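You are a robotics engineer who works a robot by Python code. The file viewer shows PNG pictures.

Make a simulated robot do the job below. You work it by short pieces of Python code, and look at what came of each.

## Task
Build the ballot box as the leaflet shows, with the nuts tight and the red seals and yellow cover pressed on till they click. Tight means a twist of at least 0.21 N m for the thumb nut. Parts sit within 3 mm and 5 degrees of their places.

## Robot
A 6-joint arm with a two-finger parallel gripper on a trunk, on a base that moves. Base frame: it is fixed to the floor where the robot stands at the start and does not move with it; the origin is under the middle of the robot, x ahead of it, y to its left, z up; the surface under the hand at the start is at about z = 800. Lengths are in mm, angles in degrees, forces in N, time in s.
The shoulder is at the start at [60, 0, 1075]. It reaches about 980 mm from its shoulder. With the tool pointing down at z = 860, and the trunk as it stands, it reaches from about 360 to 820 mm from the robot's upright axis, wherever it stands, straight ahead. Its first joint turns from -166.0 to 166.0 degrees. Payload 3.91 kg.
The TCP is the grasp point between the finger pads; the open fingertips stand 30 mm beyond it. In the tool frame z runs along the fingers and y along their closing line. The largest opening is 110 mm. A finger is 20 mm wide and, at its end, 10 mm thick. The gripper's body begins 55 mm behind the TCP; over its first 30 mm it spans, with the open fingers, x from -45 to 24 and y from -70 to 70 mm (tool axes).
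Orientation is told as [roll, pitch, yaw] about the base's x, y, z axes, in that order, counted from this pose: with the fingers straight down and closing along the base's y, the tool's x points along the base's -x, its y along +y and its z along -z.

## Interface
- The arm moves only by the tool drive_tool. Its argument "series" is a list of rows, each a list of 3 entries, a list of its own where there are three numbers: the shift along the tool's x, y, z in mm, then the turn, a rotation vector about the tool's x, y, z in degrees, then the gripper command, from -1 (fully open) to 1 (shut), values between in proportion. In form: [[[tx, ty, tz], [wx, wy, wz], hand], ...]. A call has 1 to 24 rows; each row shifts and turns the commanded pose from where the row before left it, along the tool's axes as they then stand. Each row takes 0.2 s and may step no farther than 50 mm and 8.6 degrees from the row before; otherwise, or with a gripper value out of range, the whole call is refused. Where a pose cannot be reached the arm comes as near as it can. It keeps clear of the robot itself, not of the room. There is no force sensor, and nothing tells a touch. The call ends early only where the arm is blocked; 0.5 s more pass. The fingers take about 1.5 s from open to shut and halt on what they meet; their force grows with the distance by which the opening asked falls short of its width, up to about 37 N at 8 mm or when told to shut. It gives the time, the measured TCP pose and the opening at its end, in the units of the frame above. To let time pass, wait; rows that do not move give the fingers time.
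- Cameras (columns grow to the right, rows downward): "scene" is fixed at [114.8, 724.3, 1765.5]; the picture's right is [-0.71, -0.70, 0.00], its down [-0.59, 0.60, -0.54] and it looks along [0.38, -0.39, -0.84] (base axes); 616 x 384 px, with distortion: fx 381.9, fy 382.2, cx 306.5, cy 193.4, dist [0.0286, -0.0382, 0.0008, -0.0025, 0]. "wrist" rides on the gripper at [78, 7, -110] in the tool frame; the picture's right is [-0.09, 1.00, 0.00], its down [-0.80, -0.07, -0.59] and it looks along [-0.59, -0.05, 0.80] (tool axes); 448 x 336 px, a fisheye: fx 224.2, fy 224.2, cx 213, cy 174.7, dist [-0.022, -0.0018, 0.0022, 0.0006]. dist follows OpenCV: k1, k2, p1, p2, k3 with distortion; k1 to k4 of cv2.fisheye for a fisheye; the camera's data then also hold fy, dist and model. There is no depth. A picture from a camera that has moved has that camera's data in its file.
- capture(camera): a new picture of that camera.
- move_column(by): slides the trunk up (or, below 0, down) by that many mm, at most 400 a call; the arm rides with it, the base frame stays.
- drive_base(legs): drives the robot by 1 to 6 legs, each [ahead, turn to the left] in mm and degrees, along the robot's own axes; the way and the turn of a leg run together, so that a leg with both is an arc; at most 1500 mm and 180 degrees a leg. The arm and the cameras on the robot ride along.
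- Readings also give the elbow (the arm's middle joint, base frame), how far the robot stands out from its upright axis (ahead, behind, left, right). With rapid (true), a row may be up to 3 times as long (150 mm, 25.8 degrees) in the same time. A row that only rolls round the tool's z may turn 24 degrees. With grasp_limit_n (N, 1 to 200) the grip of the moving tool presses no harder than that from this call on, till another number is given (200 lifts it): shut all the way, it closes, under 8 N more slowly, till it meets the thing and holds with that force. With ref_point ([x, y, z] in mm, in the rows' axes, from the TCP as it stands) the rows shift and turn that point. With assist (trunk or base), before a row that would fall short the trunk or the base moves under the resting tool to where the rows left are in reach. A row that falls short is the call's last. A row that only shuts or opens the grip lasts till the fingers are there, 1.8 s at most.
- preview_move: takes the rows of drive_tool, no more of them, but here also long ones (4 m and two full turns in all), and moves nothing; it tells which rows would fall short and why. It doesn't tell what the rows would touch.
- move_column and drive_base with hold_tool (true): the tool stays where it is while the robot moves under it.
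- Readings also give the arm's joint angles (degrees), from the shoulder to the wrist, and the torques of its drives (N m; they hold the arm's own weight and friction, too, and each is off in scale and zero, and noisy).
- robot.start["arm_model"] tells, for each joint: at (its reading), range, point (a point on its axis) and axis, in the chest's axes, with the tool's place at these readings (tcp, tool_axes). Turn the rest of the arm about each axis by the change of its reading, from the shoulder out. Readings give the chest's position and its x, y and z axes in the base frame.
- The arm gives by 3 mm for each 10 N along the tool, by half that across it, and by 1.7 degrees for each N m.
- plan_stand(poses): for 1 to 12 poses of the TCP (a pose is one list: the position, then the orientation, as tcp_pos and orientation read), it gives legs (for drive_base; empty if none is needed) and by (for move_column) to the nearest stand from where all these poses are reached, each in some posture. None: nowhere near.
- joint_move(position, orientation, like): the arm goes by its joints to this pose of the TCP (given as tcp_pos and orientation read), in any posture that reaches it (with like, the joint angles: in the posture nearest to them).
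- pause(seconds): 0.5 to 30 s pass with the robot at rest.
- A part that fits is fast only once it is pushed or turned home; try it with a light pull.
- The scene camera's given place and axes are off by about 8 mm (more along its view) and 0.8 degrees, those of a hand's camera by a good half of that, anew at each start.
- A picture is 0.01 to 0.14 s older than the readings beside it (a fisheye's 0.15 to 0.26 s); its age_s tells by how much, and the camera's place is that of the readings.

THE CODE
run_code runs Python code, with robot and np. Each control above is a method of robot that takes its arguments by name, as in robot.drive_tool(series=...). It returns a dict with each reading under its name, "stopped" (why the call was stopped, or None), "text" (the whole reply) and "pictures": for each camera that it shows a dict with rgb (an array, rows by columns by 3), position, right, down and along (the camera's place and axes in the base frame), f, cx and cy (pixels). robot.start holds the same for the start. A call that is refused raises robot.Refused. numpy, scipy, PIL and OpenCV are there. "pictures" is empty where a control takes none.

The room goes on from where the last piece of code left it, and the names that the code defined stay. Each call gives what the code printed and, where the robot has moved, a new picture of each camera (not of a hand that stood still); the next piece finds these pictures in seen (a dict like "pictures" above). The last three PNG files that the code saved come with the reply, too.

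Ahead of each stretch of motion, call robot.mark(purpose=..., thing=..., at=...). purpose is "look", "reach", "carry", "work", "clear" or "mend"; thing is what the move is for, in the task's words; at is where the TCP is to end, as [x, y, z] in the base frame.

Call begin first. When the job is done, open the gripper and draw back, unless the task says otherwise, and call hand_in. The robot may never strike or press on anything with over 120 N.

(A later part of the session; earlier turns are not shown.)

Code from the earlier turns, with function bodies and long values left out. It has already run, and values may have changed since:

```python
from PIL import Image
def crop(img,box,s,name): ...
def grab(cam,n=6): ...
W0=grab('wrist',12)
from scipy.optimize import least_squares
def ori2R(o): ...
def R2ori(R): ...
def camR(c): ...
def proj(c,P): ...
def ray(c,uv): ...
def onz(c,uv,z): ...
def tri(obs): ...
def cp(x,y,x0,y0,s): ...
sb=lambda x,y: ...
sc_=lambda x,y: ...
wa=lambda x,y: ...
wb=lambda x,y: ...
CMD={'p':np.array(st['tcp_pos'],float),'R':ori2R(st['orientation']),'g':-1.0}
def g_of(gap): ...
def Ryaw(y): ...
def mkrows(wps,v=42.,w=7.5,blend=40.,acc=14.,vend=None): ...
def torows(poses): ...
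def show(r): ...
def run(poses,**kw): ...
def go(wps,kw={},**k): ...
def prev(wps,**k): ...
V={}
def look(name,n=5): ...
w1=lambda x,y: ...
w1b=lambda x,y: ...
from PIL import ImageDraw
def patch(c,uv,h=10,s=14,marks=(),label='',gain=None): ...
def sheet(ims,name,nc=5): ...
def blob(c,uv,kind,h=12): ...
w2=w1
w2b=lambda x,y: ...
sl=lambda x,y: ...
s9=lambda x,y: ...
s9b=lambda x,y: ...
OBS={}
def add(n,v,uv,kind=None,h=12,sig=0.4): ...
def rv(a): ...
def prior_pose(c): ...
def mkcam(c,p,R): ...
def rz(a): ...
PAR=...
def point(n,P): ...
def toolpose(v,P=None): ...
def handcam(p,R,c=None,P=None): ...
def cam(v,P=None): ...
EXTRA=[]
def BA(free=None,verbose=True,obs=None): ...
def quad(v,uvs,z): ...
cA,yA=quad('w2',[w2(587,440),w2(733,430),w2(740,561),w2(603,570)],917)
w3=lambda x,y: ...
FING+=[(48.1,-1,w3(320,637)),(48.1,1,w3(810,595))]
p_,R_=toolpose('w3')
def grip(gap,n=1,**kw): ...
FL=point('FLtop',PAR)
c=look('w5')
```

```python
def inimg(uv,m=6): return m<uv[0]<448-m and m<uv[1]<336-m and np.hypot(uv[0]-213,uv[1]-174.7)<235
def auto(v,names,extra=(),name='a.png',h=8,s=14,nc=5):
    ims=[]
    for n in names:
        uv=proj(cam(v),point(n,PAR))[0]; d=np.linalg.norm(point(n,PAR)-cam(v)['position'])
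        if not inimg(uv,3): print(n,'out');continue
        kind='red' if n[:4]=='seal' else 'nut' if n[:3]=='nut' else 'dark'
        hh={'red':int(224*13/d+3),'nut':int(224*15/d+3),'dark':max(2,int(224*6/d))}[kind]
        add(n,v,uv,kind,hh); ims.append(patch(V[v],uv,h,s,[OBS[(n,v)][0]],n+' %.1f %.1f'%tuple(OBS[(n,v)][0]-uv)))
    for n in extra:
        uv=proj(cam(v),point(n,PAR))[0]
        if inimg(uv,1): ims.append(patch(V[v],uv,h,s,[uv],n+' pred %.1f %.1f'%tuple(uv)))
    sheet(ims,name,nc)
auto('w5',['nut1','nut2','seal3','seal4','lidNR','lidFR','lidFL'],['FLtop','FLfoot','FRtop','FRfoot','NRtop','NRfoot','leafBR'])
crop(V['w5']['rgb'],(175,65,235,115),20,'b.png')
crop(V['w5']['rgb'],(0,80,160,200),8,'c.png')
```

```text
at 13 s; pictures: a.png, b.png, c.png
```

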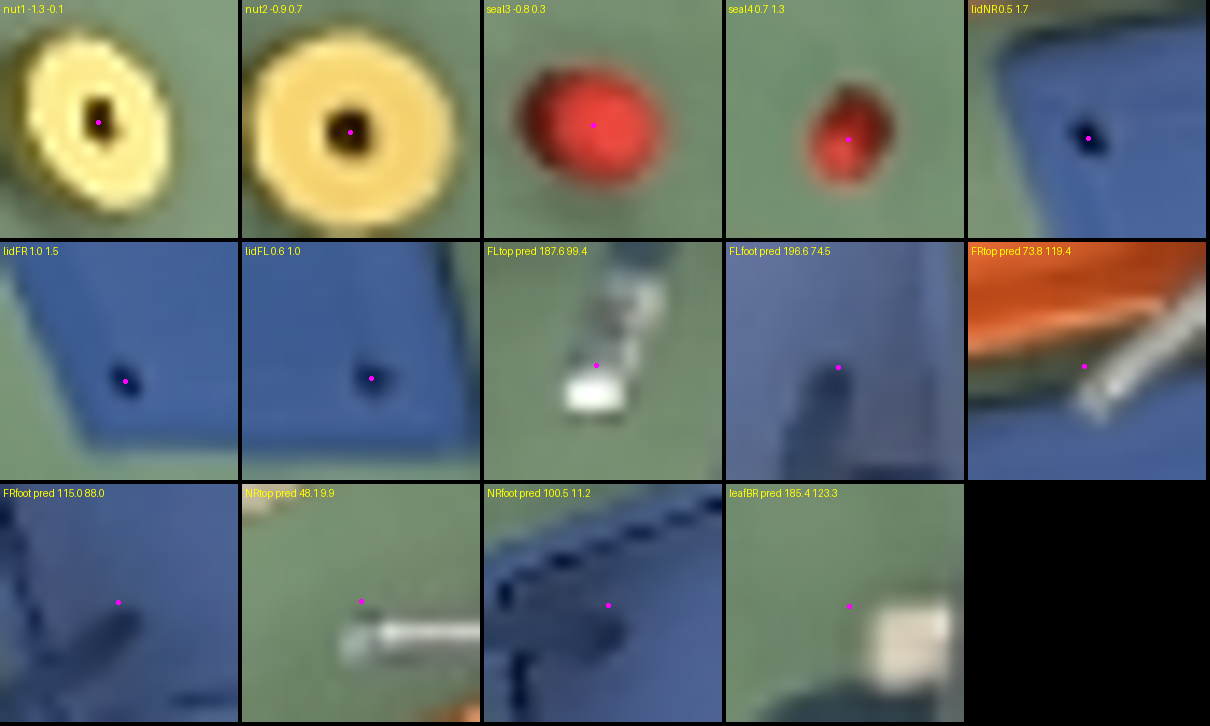

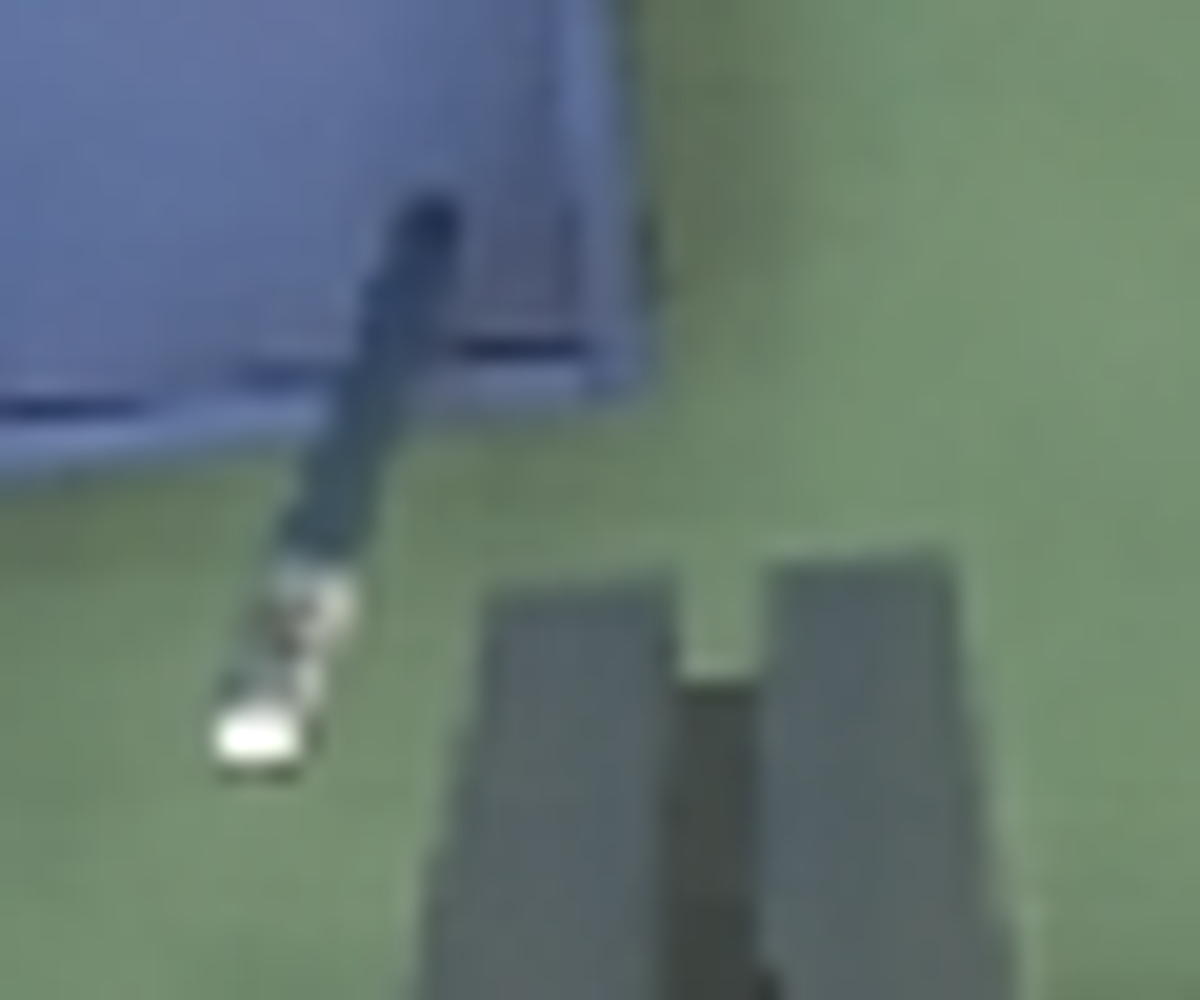

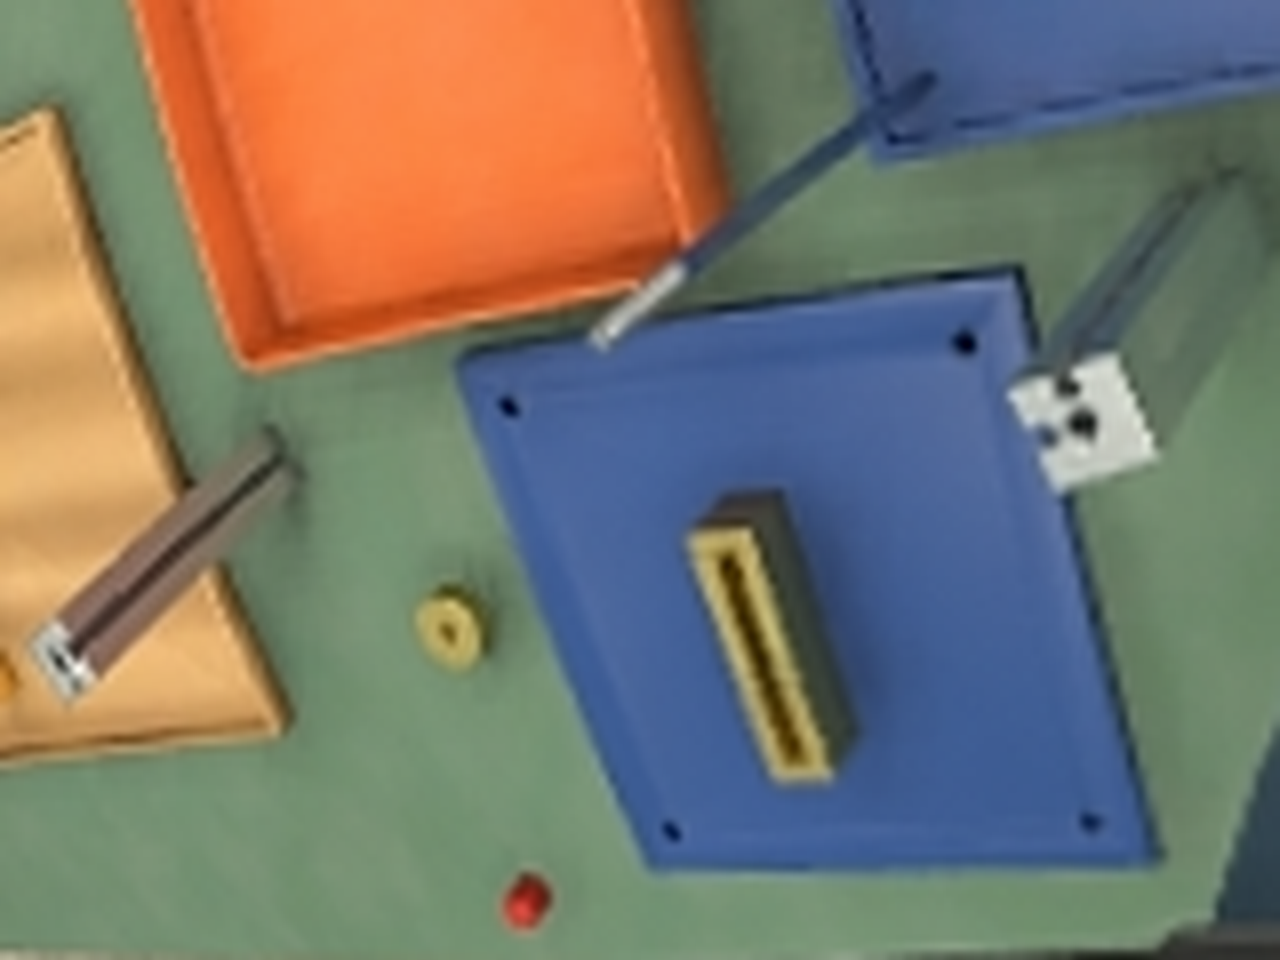

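```python
c5=lambda x,y:cp(x,y,0,80,8); b5=lambda x,y:cp(x,y,175,65,20)
for n,uv in [('FLtop',(187.4,101.5)),('FLfoot',(195.9,76.0)),('FRtop',(74.5,122.0)),('FRfoot',(115.3,89.9)),('NRtop',(47.8,12.9)),('NRfoot',(100.1,13.5)),('leafBR',(187.3,123.3)),('B',c5(1082,424)),('C',c5(62,661))]: add(n,'w5',uv)
add('lidNL','w5',c5(965,342),'dark',3); add('B','S0',s9b(322,225)); add('C','S0',s9(931,123)); add('nut3','w5',c5(447,632),'dark',2); add('nut3','S0',s9(668,342))
EXTRA[:]=[lambda P:(P['base'][3:5]-80)/.15, lambda P:np.array([P['p_'+k][2]-P['p_A'][2] for k in ['B','C','Ac1','Ac2','Ac3','Ac4']])/.3]
BA()
```

```text
cost 33.441199735412184 245
he [-3.96  1.15 -1.71 -0.03 -0.01  0.38] +- [0.73 0.29 1.77 0.07 0.11 0.13]
sc [-2.44  3.72  8.43 -0.56 -0.46  0.41] +- [2.43 2.11 3.33 0.12 0.14 0.13]
base [553.53 202.91   4.54  79.98  80.03 813.21 968.24] +- [0.52 0.42 0.15 0.12 0.12 1.98 1.85]
lid [795.26  43.9    1.07 804.55] +- [0.89 0.8  0.19 2.04]
zz [805.23 810.86] +- [1.97 2.1 ]
fing [10.03  0.47 30.5 ] +- [0.76 0.32 1.43]
p_seal1 [470.4  364.18] +- [0.54 0.59]
v_w0 [ 0.43 -0.03  0.29  0.02 -0.01  0.05] +- [0.57 0.5  0.51 0.07 0.08 0.07]
v_w1 [-0.25  0.43 -0.15  0.02 -0.05  0.05] +- [0.45 0.45 0.44 0.07 0.08 0.07]
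v_w2 [ 0.24 -0.18  0.02  0.04  0.   -0.07] +- [0.44 0.45 0.48 0.09 0.08 0.08]
p_seal2 [461.69 422.82] +- [0.56 0.62]
p_seal3 [535.74 512.  ] +- [0.69 0.75]
p_seal4 [ 910.22 -118.46] +- [1.59 1.66]
p_nut1 [448.21 623.51] +- [0.87 1.03]
p_nut2 [558.75 441.19] +- [0.51 0.56]
p_nut4 [ 459.76 -476.71] +- [1.88 2.35]
p_A [533.24 389.27 916.99] +- [0.43 0.56 1.91]
p_leafBR [725.82 265.87 803.6 ] +- [1.42 1.17 3.04]
v_w3 [ 0.42 -0.64 -0.79  0.01  0.07  0.12] +- [0.43 0.47 0.51 0.09 0.09 0.08]
p_Ac1 [523.21 402.78 916.97] +- [0.48 0.6  1.93]
p_Ac2 [546.6  399.84 916.94] +- [0.46 0.6  1.93]
p_Ac3 [543.47 375.89 917.04] +- [0.46 0.65 1.93]
p_Ac4 [520.39 378.81 917.07] +- [0.48 0.67 1.93]
v_w5 [-1.04  0.36  0.5   0.07  0.03 -0.31] +- [0.58 0.47 0.48 0.08 0.08 0.07]
p_B [687.75 197.41 916.99] +- [0.86 0.85 1.93]
p_C [ 725.7  -159.84  916.98] +- [1.55 1.95 1.93]
p_nut3 [789.72 -92.19] +- [1.45 1.69]
{('FRfoot', 'S0'): [-0.2, 0.8], ('FLfoot', 'w2'): [0.1, -0.6], 'fing': [-0.2, 0.6, 0.3, -0.5, 0.4, -0.5, -0.3, 0.2, -0.2, -0.3, -0.1, 0.3, -0.2, 0.2, -0.3, 0.1]}
at 13 s; pictures: none, as the robot has not moved
```

```python
import inspect
src=inspect.getsource(BA) if False else None
def HC(): return handcam(np.zeros(3),np.eye(3))
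def fitpost(top,bore,bot,ztop,L=118.5,sL=1.0,sz=.8):
    c=HC()
    def pts(x):
        R=rv(x[3:6]); o=x[:3]; a=12
        return o+np.array([[a,-a,0],[a,a,0],[-a,a,0],[-a,-a,0],[0,0,0],[a,-a,x[6]],[a,a,x[6]],[0,0,x[6]]])@R.T
    U=np.array(list(top)+[bore]+list(bot)); sg=np.array([.6]*4+[.25]*3)[:,None]
    f=lambda x:np.r_[((proj(c,pts(x)[:7])-U)/sg).ravel(),(x[2]-ztop)/sz,(x[6]-L)/sL,x[3:6]/[.5,1,.5]]
    s=least_squares(f,[0,0,ztop,0,0,0,L]); print('post',s.x,'res',(proj(c,pts(s.x)[:7])-U).ravel(),'\n mouth',pts(s.x)[7]); return pts(s.x)[7],s.x
mouth,px=fitpost([w3(409,787),w3(704,765),w3(720,1003),w3(445,1022)],w3(567,900),[b5(487,592),b5(948,549)],-5.3)
p_,R_=toolpose('w5'); print('tool',p_,R2ori(R_),'cmd',CMD['p'])
top=onz(cam('w5'),OBS[('FLtop','w5')][0],PAR['base'][6]); print('rod top seen',top,'model',point('FLtop',PAR),'mouth world',p_+R_@mouth)
print('foot z check',[tri([(cam('w3'),w3(484,385))]+[(mkcam(W0,PAR['p_Ac1'],np.diag([1,-1,-1.])),(213,174.7))])[0], tri([(cam('w3'),w3(648,368))]+[(mkcam(W0,PAR['p_Ac2'],np.diag([1,-1,-1.])),(213,174.7))])[0]])
```

```text
post [  0.11  -0.04  -4.87   0.06  -0.19   0.15 118.69] res [-0.85  0.19  0.17 -0.21 -0.25 -0.09  0.11  0.04  0.14  0.02 -0.12 -0.03  0.13  0.03] 
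 mouth [ -0.27  -0.17 113.82]
tool [ 622.83  317.18 1105.73] [0.03 0.05 4.47] cmd [ 624.28  317.07 1105.  ]
rod top seen [627.14 289.11 968.24] model [626.93 289.01 968.24] mouth world [623.01 317.08 991.91]
foot z check [array([523.39, 402.7 , 800.62]), array([546.92, 399.82, 799.66])]
at 13 s; pictures: none, as the robot has not moved
```

```python
r=go([((628.2,289.1,1087),4.6)])
c=look('w6')
auto('w6',['nut1','nut2','seal3','seal4','lidNR','lidFR','lidFL','lidNL','B'],['FLfoot','FRtop','FRfoot','NRtop','NRfoot'])
crop(c['rgb'],(185,65,245,115),20,'b.png')
```

```text
t 13.7 tcp [626.9, 290.6, 1088.7] [0.0, -0.1, 4.8] gap 23.9 err [-1.3  1.5  1.7] [ 0.01 -0.1   0.2 ] stop None 
   q [-27.2, 37.4, 0.0, 70.3, 0.0, 72.3, 22.3] tq [-0.17, -23.48, -0.2, -10.03, -0.1, 0.06, 0.05]
w6 cam in tool [  76.61    6.75 -109.43]
nut1 out
at 14 s; pictures: scene, wrist, a.png, b.png
```

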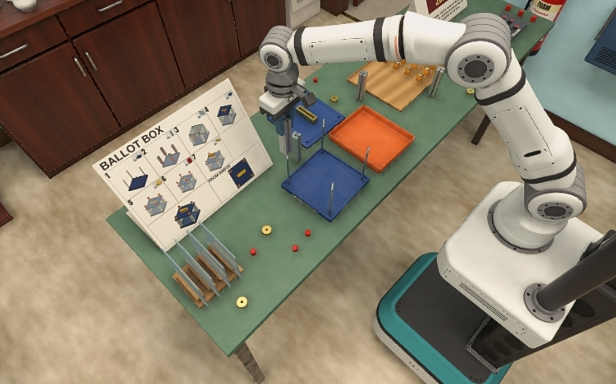

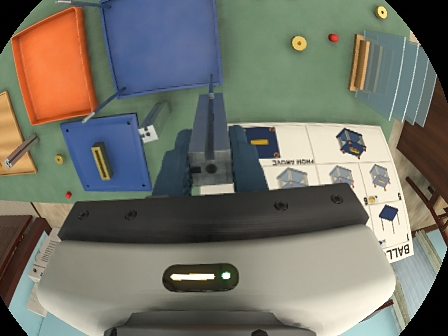

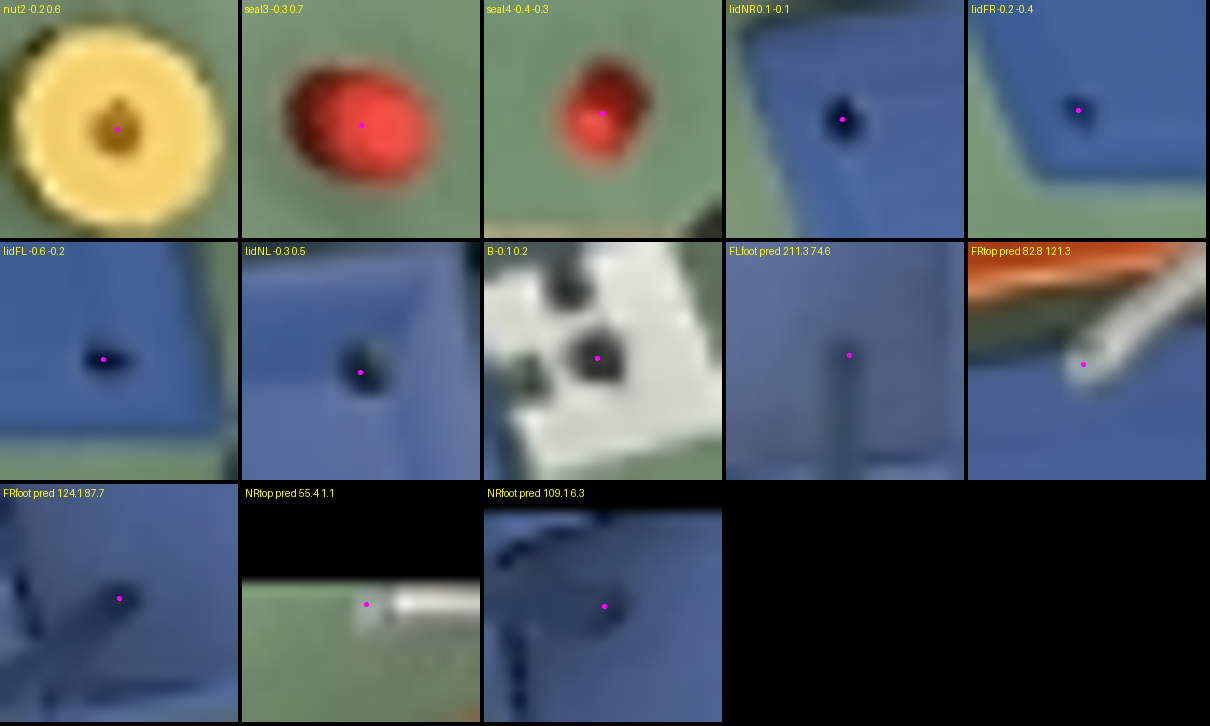

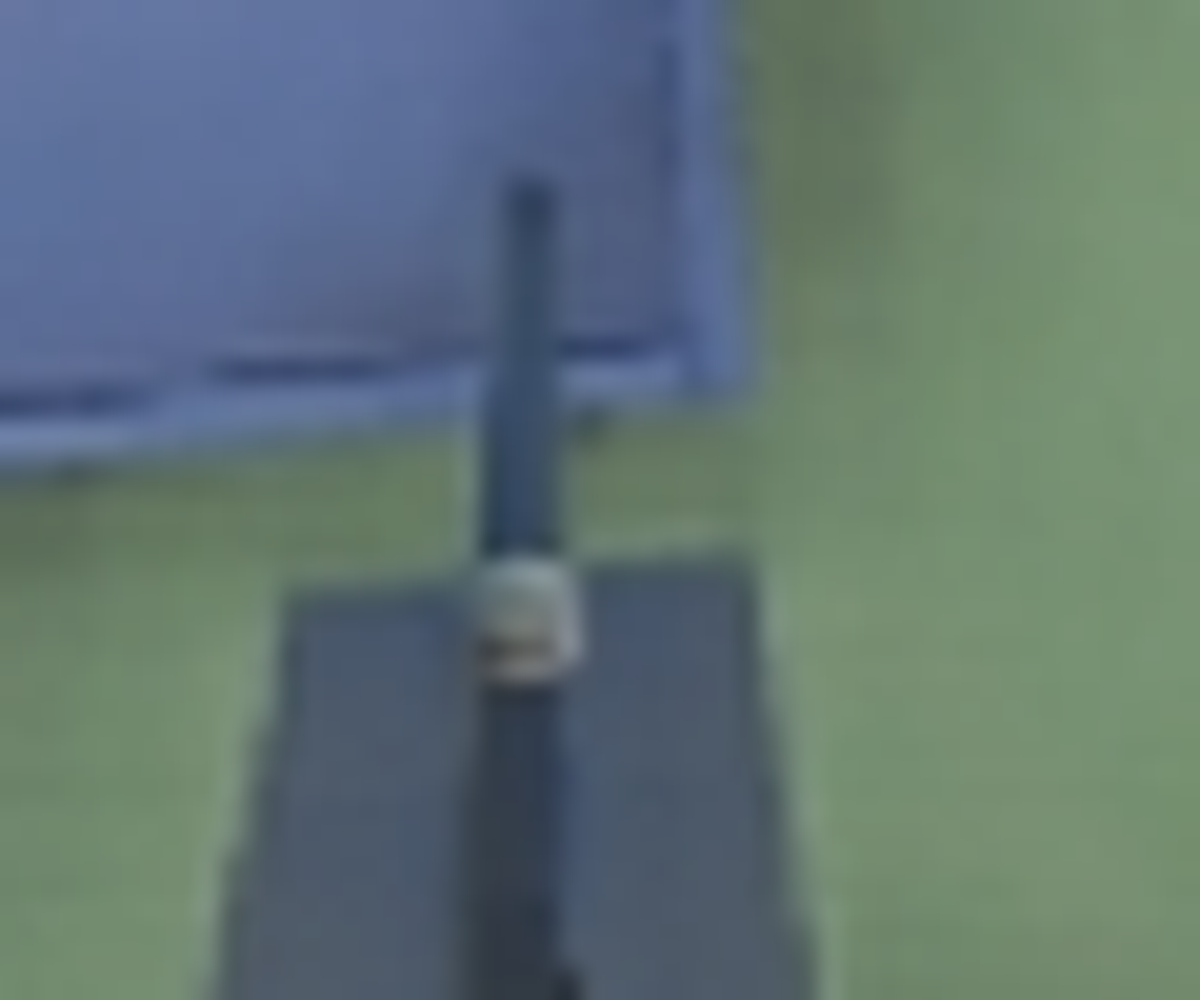

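```python
b6=lambda x,y:cp(x,y,185,65,20)
for n,uv in [('FLfoot',(211.0,74.9)),('FRtop',(82.9,121.4)),('FRfoot',(124.0,87.9)),('NRfoot',(108.8,6.5))]: add(n,'w6',uv)
VS=np.array([.6,.6,.6,.1,.1,.22])
def BA(free=None,verbose=True,obs=None):
    O={k:o for k,o in OBS.items() if obs is None or obs(k)}
    for (n,v),(uv,s) in O.items():
        if V[v]['model']=='fisheye' and 'v_'+v not in PAR: PAR['v_'+v]=np.zeros(6)
        try: point(n,PAR)
        except KeyError:
            ob=[(cam(vv),o[0]) for (nn,vv),o in O.items() if nn==n]
            q=tri(ob)[0] if len(ob)>1 and n[:3] not in('nut','sea') else onz(*ob[0],808)
            PAR['p_'+n]=q[:2] if n[:3] in('nut','sea') else q
    keys=free or list(PAR); sz=np.cumsum([0]+[len(PAR[k]) for k in keys])
    byv={}
    for (n,v) in O: byv.setdefault(v,[]).append(n)
    def un(x): P=dict(PAR); P.update({k:x[sz[i]:sz[i+1]] for i,k in enumerate(keys)}); return P
    def res(x,det=False):
        P=un(x); R=[];D={}
        for v,ns in byv.items():
            e=proj(cam(v,P),[point(n,P) for n in ns])-np.array([O[(n,v)][0] for n in ns])
            R.append((e/np.array([O[(n,v)][1] for n in ns])[:,None]).ravel())
            if det: D.update({(n,v):q for n,q in zip(ns,e)})
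        c=handcam(np.zeros(3),np.eye(3),None,P); f=P['fing']
        e=proj(c,[[f[0],s*(g/2+f[1]),f[2]] for g,s,uv in FING])-np.array([q[2] for q in FING]); R.append(e.ravel()/.5)
        R+=[(f-[10,0,30])/[1.5,.5,1.5],P['he']/[4,4,4,.45,.45,.45],P['sc']/[8,8,8,.8,.8,.8]]
        R+=[P[k]/V[k[2:]].get('vs',VS) for k in P if k[:2]=='v_']
        R+=[np.atleast_1d(fn(P)) for fn in EXTRA]
        return D if det else np.concatenate(R)
    s=least_squares(res,np.concatenate([PAR[k] for k in keys]),loss='soft_l1',f_scale=2)
    PAR.update(un(s.x)); sd=np.sqrt(np.diag(np.linalg.pinv(s.jac.T@s.jac)))
    if verbose:
        print('cost',s.cost,len(s.fun))
        for i,k in enumerate(keys):
            if verbose is True or k in verbose: print(k,PAR[k],'+-',sd[sz[i]:sz[i+1]])
        D=res(s.x,True); print({k:np.round(e,1).tolist() for k,e in D.items() if np.abs(e).max()>.6})
BA(verbose=['he','base','v_w5','v_w6','p_B','p_C','p_A'])
mouth,px=fitpost([w3(409,787),w3(704,765),w3(720,1003),w3(445,1022)],w3(567,900),[b5(487,592),b5(948,549)],-5.3,117.5)
p_,R_=toolpose('w6'); print('tool',p_,R2ori(R_),'mouth',p_+R_@mouth,'rod',point('FLtop',PAR),onz(cam('w5'),OBS[('FLtop','w5')][0],PAR['base'][6]))
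```

```text
cost 33.32677341784812 275
he [-3.64  1.19 -1.84 -0.03 -0.03  0.39] +- [0.67 0.29 1.77 0.07 0.1  0.13]
base [553.48 202.86   4.5   79.98  80.02 813.27 968.17] +- [0.52 0.39 0.14 0.12 0.12 1.95 1.85]
p_A [533.39 389.36 916.9 ] +- [0.43 0.52 1.91]
v_w5 [-0.75  0.3   0.43  0.07  0.03 -0.38] +- [0.48 0.43 0.43 0.07 0.08 0.1 ]
p_B [687.82 197.34 916.91] +- [0.68 0.61 1.93]
p_C [ 725.27 -160.29  916.9 ] +- [1.54 1.93 1.93]
v_w6 [-0.45  0.32  0.29  0.01 -0.01  0.1 ] +- [0.46 0.46 0.43 0.07 0.08 0.1 ]
{('FRfoot', 'S0'): [-0.2, 0.8], ('FLfoot', 'w2'): [0.1, -0.6]}
post [  0.34  -0.01  -4.92   0.05  -0.07   0.15 117.79] res [-0.84  0.22  0.15 -0.17 -0.27 -0.13  0.13 -0.01  0.14  0.02 -0.16 -0.02  0.17  0.03] 
 mouth [  0.2   -0.11 112.87]
tool [ 627.2   290.37 1088.13] [0.03 0.01 4.8 ] mouth [626.99 290.3  975.26] rod [626.94 288.91 968.17] [627.22 289.03 968.17]
at 14 s; pictures: none, as the robot has not moved
```

```python
def overlay(c,box,s,lines,name,gain=False):
    im=Image.fromarray(c['rgb']).crop(box)
    if gain:
        a=np.array(im).astype(float); lo,hi=np.percentile(a,0.5),np.percentile(a,99.5); im=Image.fromarray(np.clip((a-lo)/(hi-lo+1e-6)*255,0,255).astype(np.uint8))
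    im=im.resize((int(im.width*s),int(im.height*s)),Image.BICUBIC); d=ImageDraw.Draw(im)
    for L,col in lines:
        L=np.array(L,float); Pp=np.concatenate([np.linspace(L[i],L[i+1],12) for i in range(len(L)-1)]) if len(L)<20 else L
        uv=proj(c,Pp); X=(uv-np.array(box[:2])+.5)*s-.5; d.line([tuple(q) for q in X],fill=col,width=1)
    if name: im.save(name)
    return im
def circ(p,r,R=np.eye(3)): a=np.linspace(0,2*np.pi,33); return np.array(p)+np.c_[r*np.cos(a),r*np.sin(a),0*a]@R.T
def rodlines(c,k,r=2.5,col=(255,0,255)):
    t=point(k+'top',PAR);f=point(k+'foot',PAR); d=t-c['position']; n=np.array([-d[1],d[0],0]); n/=np.linalg.norm(n)
    return [([t+r*n,f+r*n],col),([t-r*n,f-r*n],col),(circ(t,r),col),(circ(f,r),col)]
c=cam('w6'); m=p_+R_@mouth
overlay(c,(191,68,231,108),28,rodlines(c,'FL')+[(circ(m,3.4),(255,255,0)),([m+R_@np.array(q) for q in [(12,-12,-30),(12,-12,0),(12,12,0),(12,12,-30)]],(255,255,0))],'a.png',True)
```

```text
at 14 s; pictures: a.png
```

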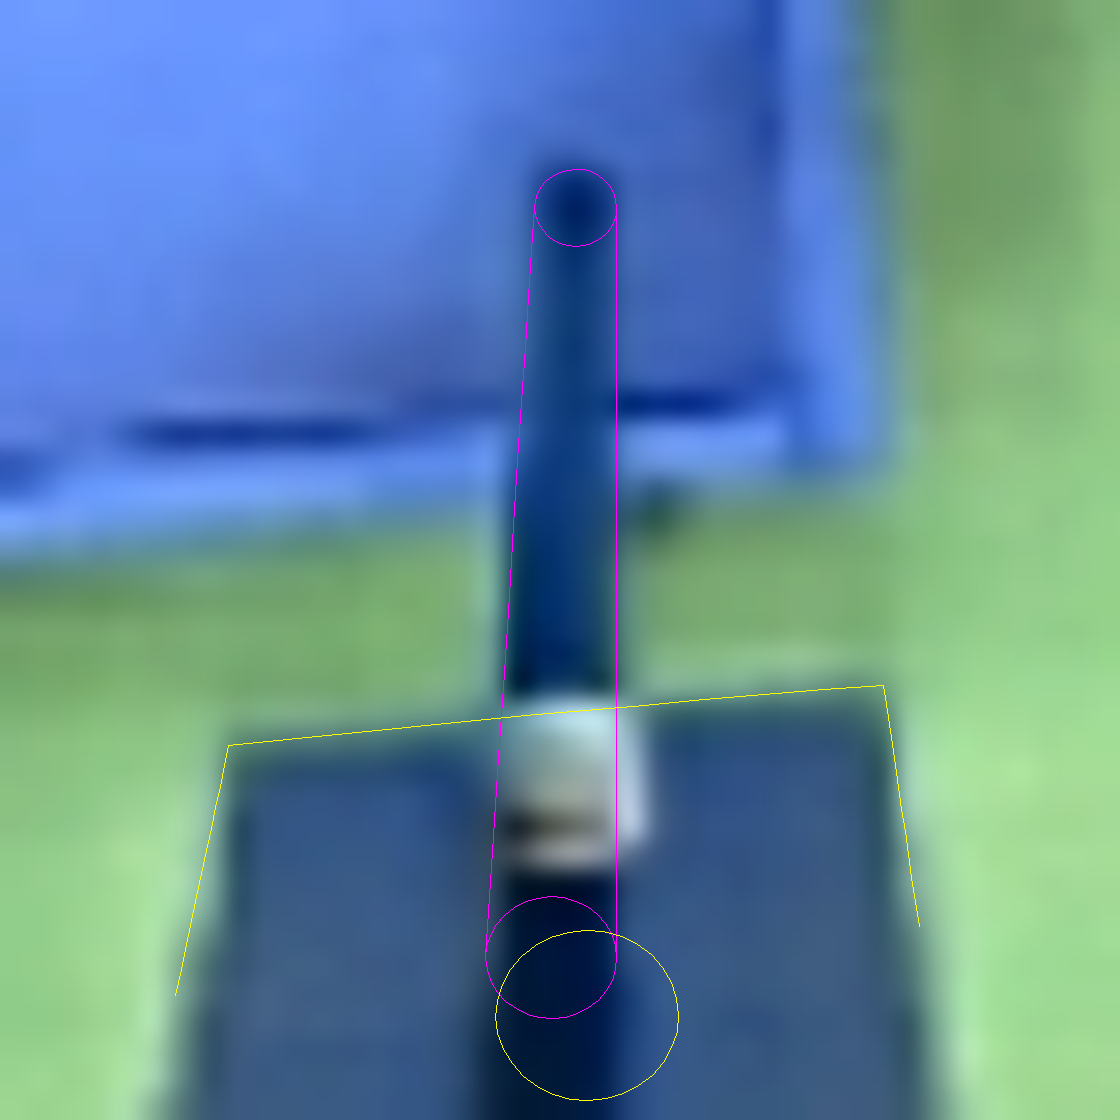

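```python
r=go([((628.3,287.8,1085.5),4.5),((628.3,287.8,1070),4.5)],v=5,acc=3,blend=1)
c=look('w7'); crop(c['rgb'],(170,60,250,190),9,'b.png')
```

```text
t 15.0 tcp [627.5, 288.6, 1070.4] [0.0, 0.2, 4.7] gap 23.9 err [-0.8  0.8  0.4] [-0.02  0.2   0.2 ] stop None 
   q [-26.9, 38.1, 0.0, 71.8, 0.2, 70.3, 22.0] tq [1.1, -24.33, -0.07, -10.75, -0.25, -0.28, -0.04]
w7 cam in tool [  77.28    6.92 -109.83]
at 15 s; pictures: scene, wrist, b.png
```

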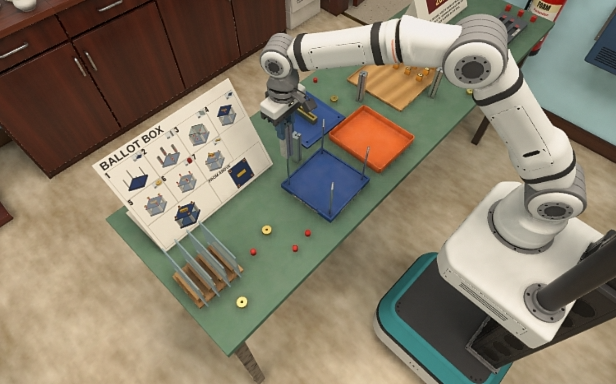

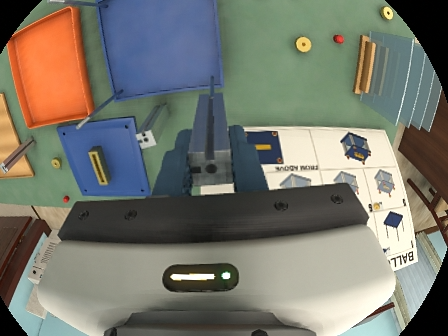

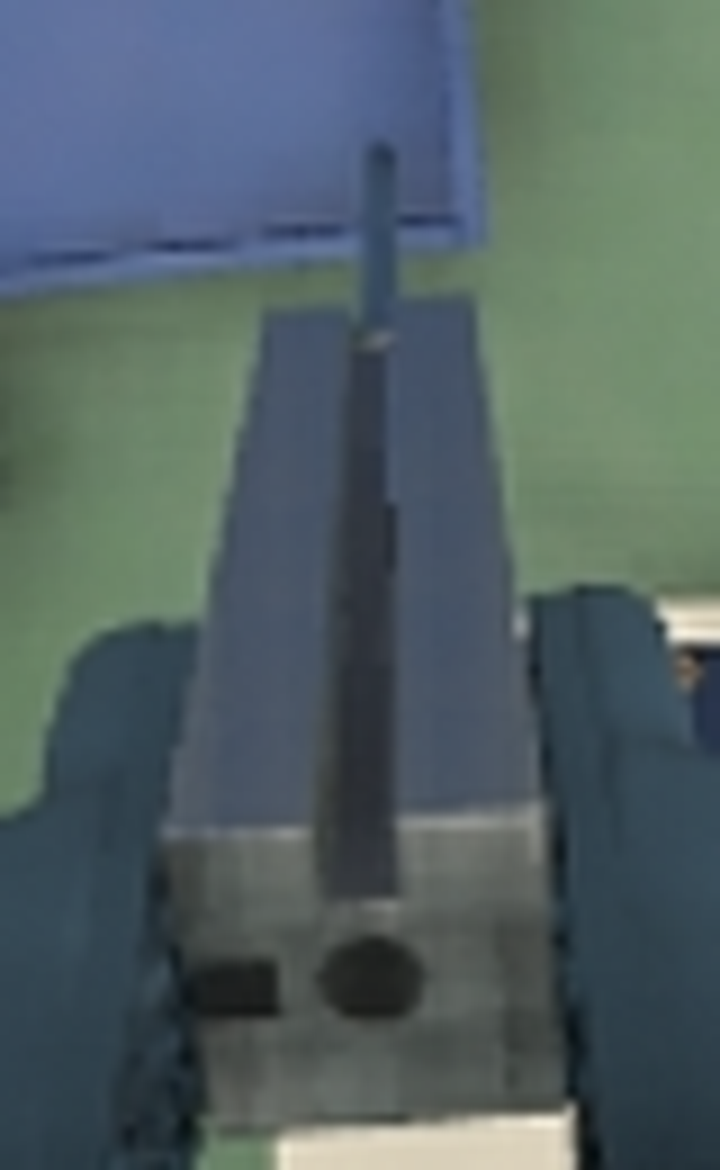

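```python
ps=mkrows([((628.0,288.0,936),4.5)],v=22,acc=7)
run(ps+[(np.array([628.0,288.0,z]),Ryaw(4.5),CMD['g']) for z in (932,928.5,926,925)])
c=look('w8'); crop(c['rgb'],(150,50,290,190),8,'b.png')
```

```text
t 17.7 tcp [627.1, 290.3, 926.9] [-0.1, 0.0, 4.8] gap 23.9 err [-0.9  2.3  1.9] [-0.1  -0.01  0.3 ] stop None 
   q [-27.1, 46.6, 0.0, 80.1, 0.0, 53.3, 22.3] tq [0.31, -23.86, -0.12, -8.94, -0.02, -0.18, -0.05]
w8 cam in tool [  78.15    6.07 -109.41]
at 18 s; pictures: scene, wrist, b.png
```

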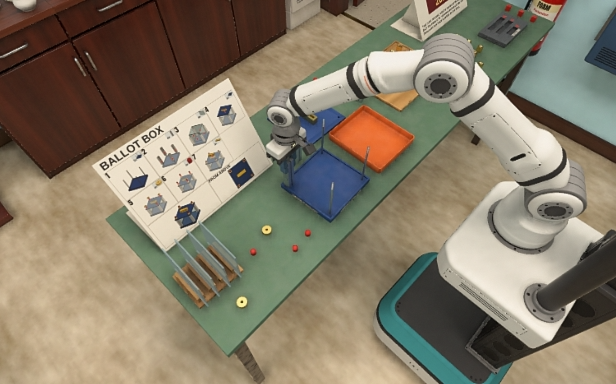

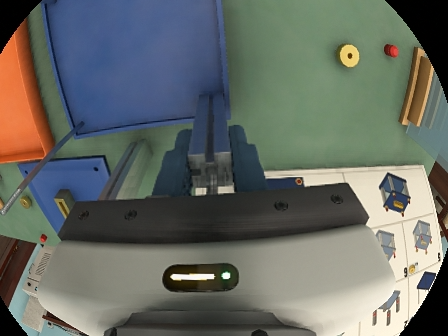

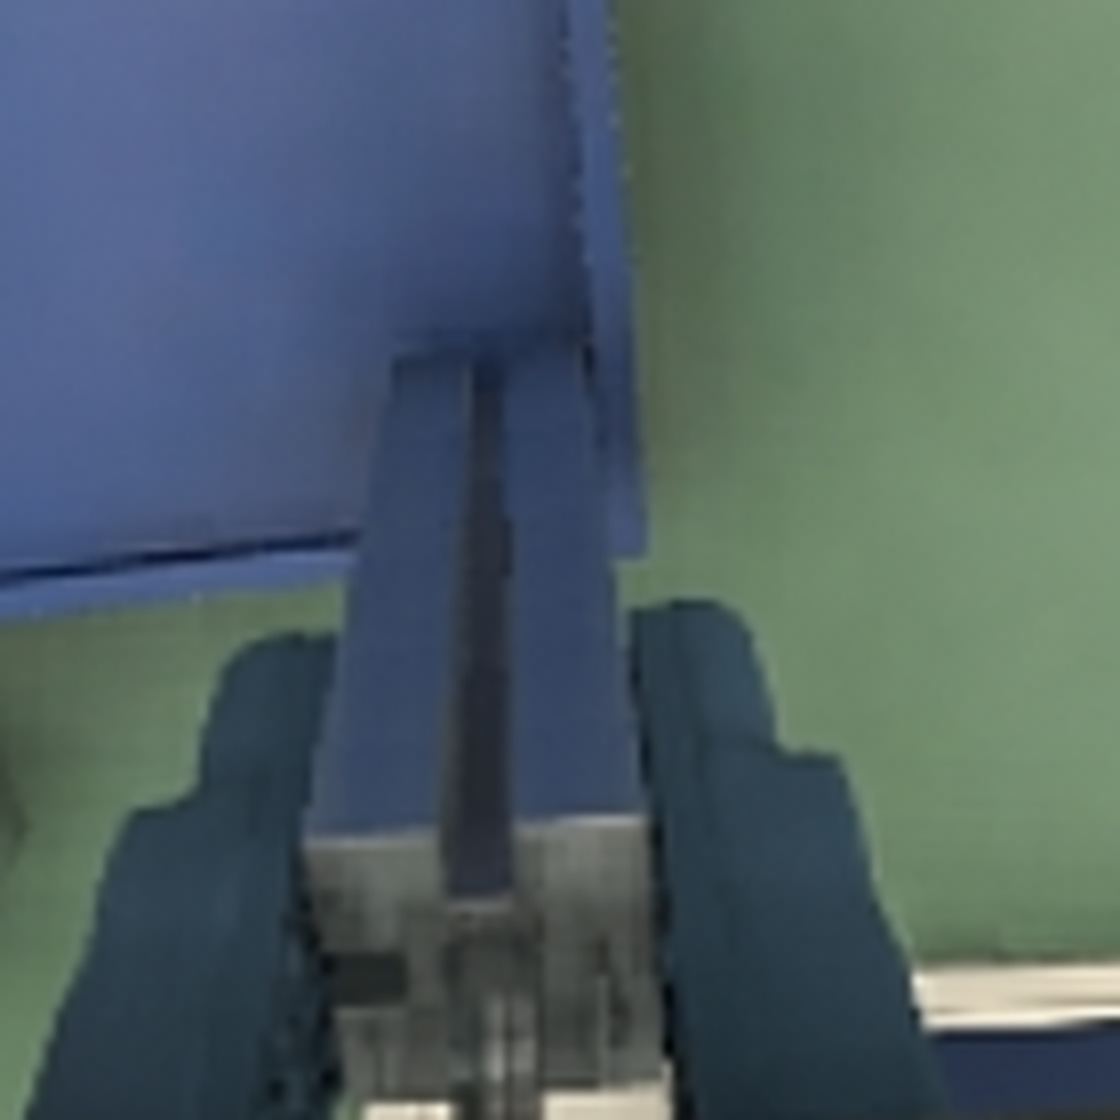

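```python
add('nut2','w8',proj(cam('w8'),point('nut2',PAR))[0],'nut',16); add('seal3','w8',proj(cam('w8'),point('seal3',PAR))[0],'red',11); add('lidNL','w8',proj(cam('w8'),point('lidNL',PAR))[0],'dark',3)
cB,yB=quad('w5',[c5(1008,388),c5(1112,352),c5(1158,458),c5(1055,492)],917)
robot.mark(purpose='clear',thing='corner post',at=[628,288,1005])
grip(46)
robot.mark(purpose='reach',thing='corner post',at=[688,197,912])
r=go([((628,288,1012),4.5,46),((687.8,197.3,1012),yB,48),((687.8,197.3,960),yB,48)],blend=25)
c=look('w9'); crop(c['rgb'],(130,40,300,210),7,'a.png')
```

```text
centre [687.54 197.37 917.  ] sides [23.85 23.6  23.56 23.82] ang [12.82 14.25 13.35 14.94] 13.836553381211097
t 18.5 tcp [627.0, 289.9, 925.3] [-0.1, 0.0, 4.8] gap 45.9 err [-1.   1.9  0.3] [-0.1  -0.01  0.3 ] stop None 
   q [-27.1, 46.7, 0.0, 80.1, 0.0, 53.2, 22.3] tq [-0.04, -24.61, -0.39, -8.38, -0.02, 0.08, 0.05]
t 20.6 tcp [686.2, 198.4, 959.5] [0.3, -0.1, 13.7] gap 47.8 err [-1.6  1.1 -0.5] [ 0.32 -0.03 -0.14] stop None 
   q [-17.5, 46.8, 0.0, 73.6, 0.3, 59.4, 3.6] tq [-0.19, -25.4, -0.09, -8.63, -0.07, -0.05, 0.04]
w9 cam in tool [  77.96    6.36 -111.3 ]
at 21 s; pictures: scene, wrist, a.png
```

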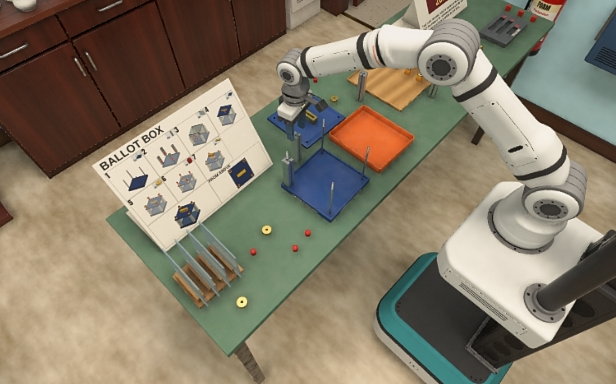

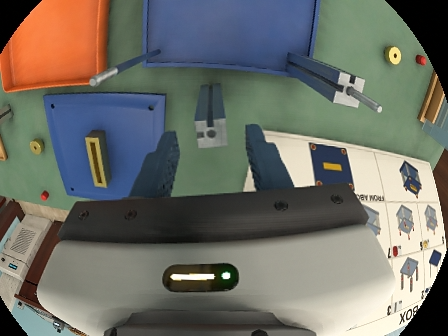

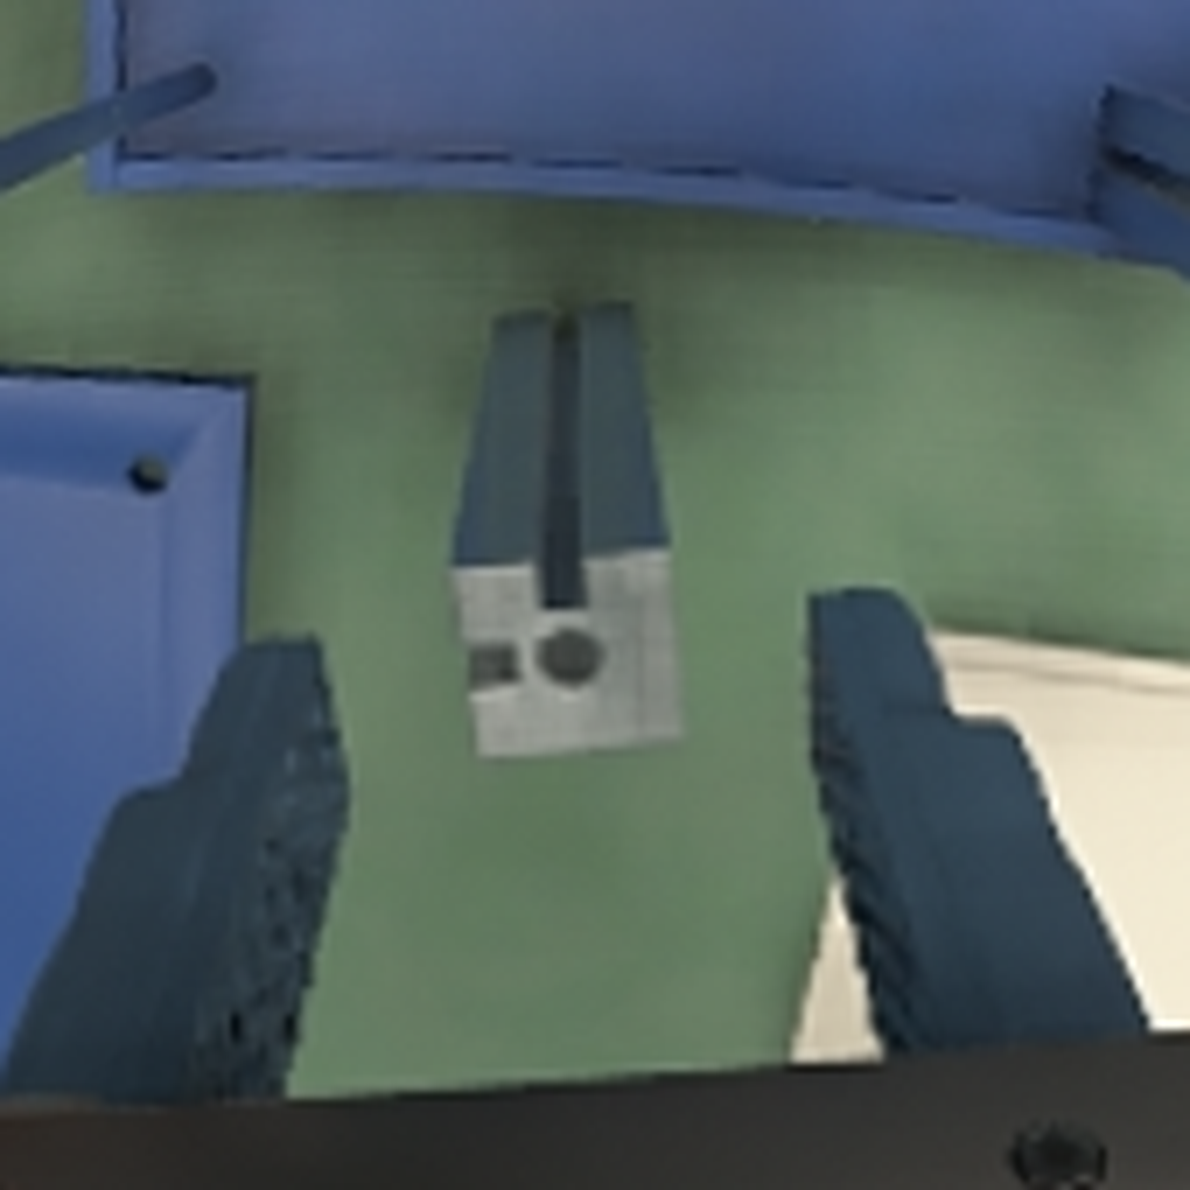

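```python
add('B','w9',w3(571,657),sig=.25)
auto('w9',['nut2','seal3','seal4','lidNR','lidFR','lidFL','lidNL'],['FLtop','FRtop','FRfoot','nut3','leafBR'])
crop(V['w9']['rgb'],(280,45,400,125),11,'b.png')
```

```text
seal3 out
at 21 s; pictures: a.png, b.png
```

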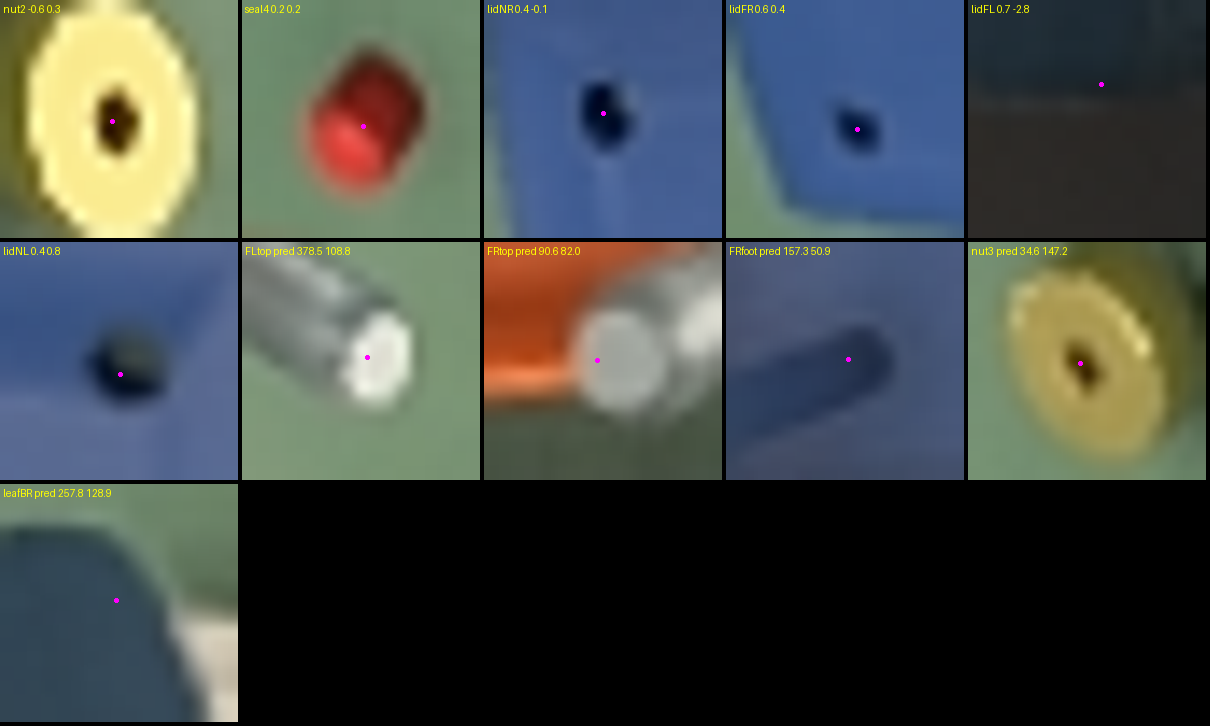

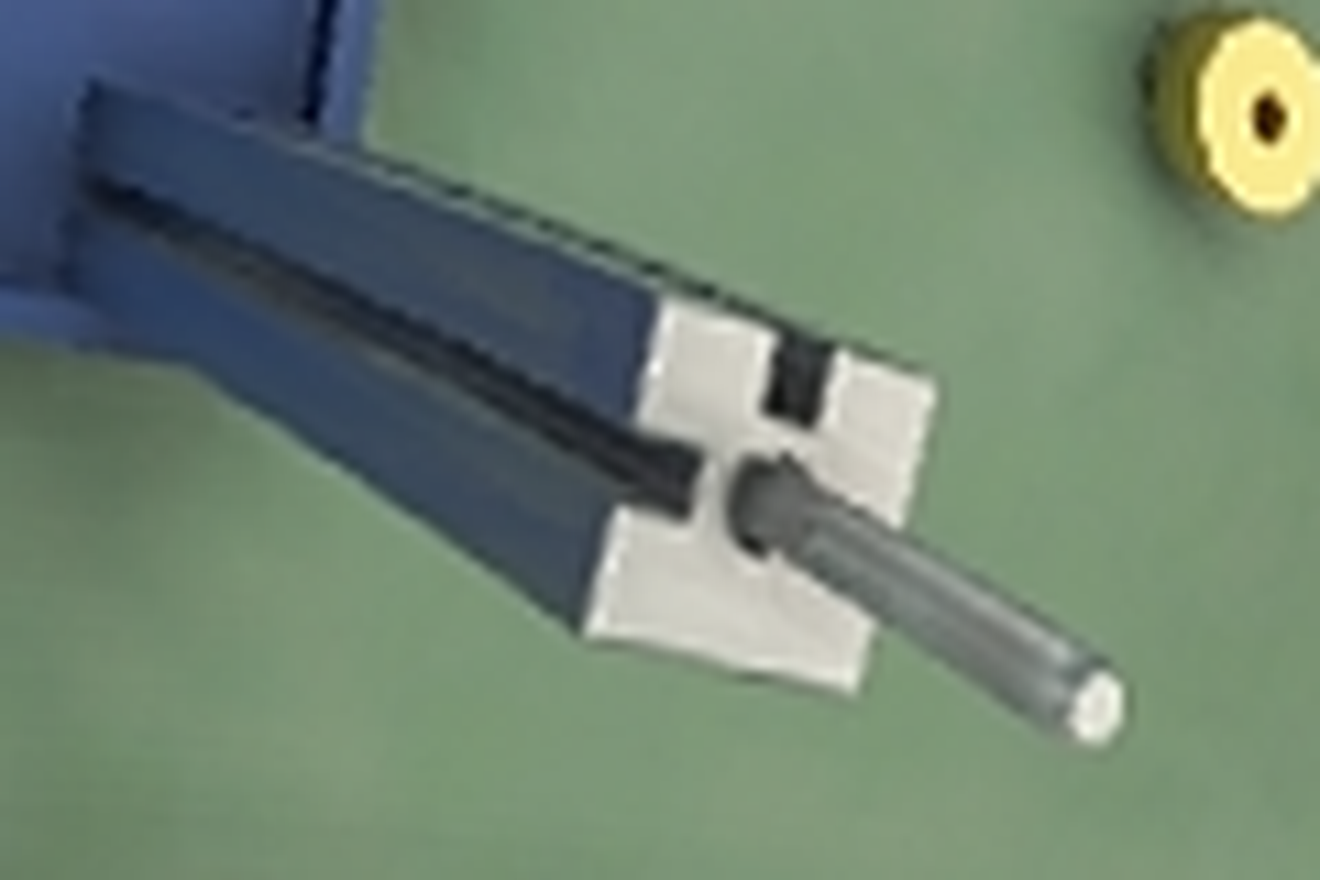

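```python
del OBS[('lidFL','w9')]
add('lidNL','w9',OBS[('lidNL','w9')][0]+[.45,-.5]); add('lidNL','w8',OBS[('lidNL','w8')][0],sig=.7)
add('FLtop','w9',(379.3,108.9),sig=.25); add('FRtop','w9',(92.3,82.0),sig=.25); add('FRfoot','w9',(158.2,51.1)); add('nut3','w9',(34.8,147.3),'dark',2)
BA(verbose=['he','base','v_w9','v_w8','p_B','p_C','zz','lid'])
b9=lambda x,y:cp(x,y,280,45,11)
quad('w9',[b9(660,292),b9(937,378),b9(855,694),b9(583,637)],PAR['base'][5]+117.6); print(point('FLtop',PAR))
cB,yB=quad('w9',[w3(451,567),w3(670,547),w3(683,738),w3(478,757)],PAR['p_B'][2])
p_,R_=toolpose('w9'); print(p_,R2ori(R_),'B in tool',(PAR['p_B']-p_)@R_)
```

```text
cost 38.77370447648626 313
he [-3.46  1.09 -1.81 -0.05 -0.    0.36] +- [0.57 0.27 1.77 0.06 0.08 0.13]
base [553.28 203.05   4.56  80.03  80.01 812.88 968.15] +- [0.49 0.34 0.12 0.11 0.11 1.92 1.82]
lid [795.34  43.69   0.95 803.83] +- [0.8  0.65 0.15 1.93]
zz [804.29 809.69] +- [1.92 1.94]
p_B [687.69 197.36 916.36] +- [0.56 0.42 1.89]
p_C [ 725.45 -160.45  916.37] +- [1.49 1.82 1.9 ]
v_w8 [-0.19 -0.14  0.42  0.    0.01  0.08] +- [0.45 0.48 0.51 0.09 0.1  0.13]
v_w9 [ 0.07 -0.57  0.17  0.05  0.06 -0.01] +- [0.35 0.38 0.35 0.07 0.07 0.09]
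{('FRfoot', 'S0'): [-0.3, 0.8], ('NLfoot', 'w2'): [-0.1, 0.6]}
centre [626.87 289.55 930.48] sides [24.22 24.19 23.85 24.11] ang [5.42 4.84 5.22 5.72] 5.2973505940227295
[626.69 289.18 968.15]
centre [687.33 197.23 916.36] sides [23.65 23.43 23.45 23.42] ang [13.48 13.75 13.44 14.23] 13.725301997985365
[686.86 197.17 960.26] [ 0.23 -0.01 13.72] B in tool [-0.84 -0.18 43.9 ]
at 21 s; pictures: none, as the robot has not moved
```

```python
go([((688.4,197.4,911.5),13.7,44)],v=25)
grip(0)
c=look('w10'); crop(c['rgb'],(170,70,250,195),9,'a.png')
NL=point('NLtop',PAR); print(NL)
robot.mark(purpose='carry',thing='corner post',at=[NL[0],NL[1],926])
r=go([((688.4,197.4,985),15),((570,240,1106),62),((NL[0]+.5,NL[1],1106),94.6),((NL[0]+.5,NL[1],1087),94.6)],blend=45)
c=look('w11'); crop(c['rgb'],(170,70,250,195),9,'b.png')
```

```text
t 21.6 tcp [687.6, 199.9, 913.6] [0.3, 0.0, 13.7] gap 43.6 err [-0.8  2.5  2.1] [0.29 0.07 0.  ] stop None 
   q [-17.6, 50.6, 0.0, 74.4, 0.3, 54.9, 3.7] tq [-0.05, -25.48, -0.12, -8.8, -0.03, 0.15, -0.01]
t 22.7 tcp [687.7, 198.7, 913.8] [0.3, 0.0, 13.7] gap 23.5 err [-0.7  1.3  2.3] [0.29 0.07 0.  ] stop None 
   q [-17.6, 50.7, 0.0, 74.1, 0.2, 55.1, 3.7] tq [-0.46, -25.16, -0.14, -8.59, 0.07, 0.01, 0.01]
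w10 cam in tool [  77.24    7.56 -108.56]
[467.14 276.44 968.15]
t 26.1 tcp [468.4, 276.5, 1087.5] [-0.1, 0.1, 94.8] gap 23.5 err [0.76 0.06 0.5 ] [-0.09 -0.11  0.2 ] stop None 
   q [-34.2, 17.0, 0.0, 103.3, -0.2, 59.6, -60.6] tq [0.12, -17.02, 0.04, -9.57, 0.05, 0.07, 0.07]
w11 cam in tool [  77.53    6.2  -108.98]
at 26 s; pictures: scene, wrist, a.png, b.png
```

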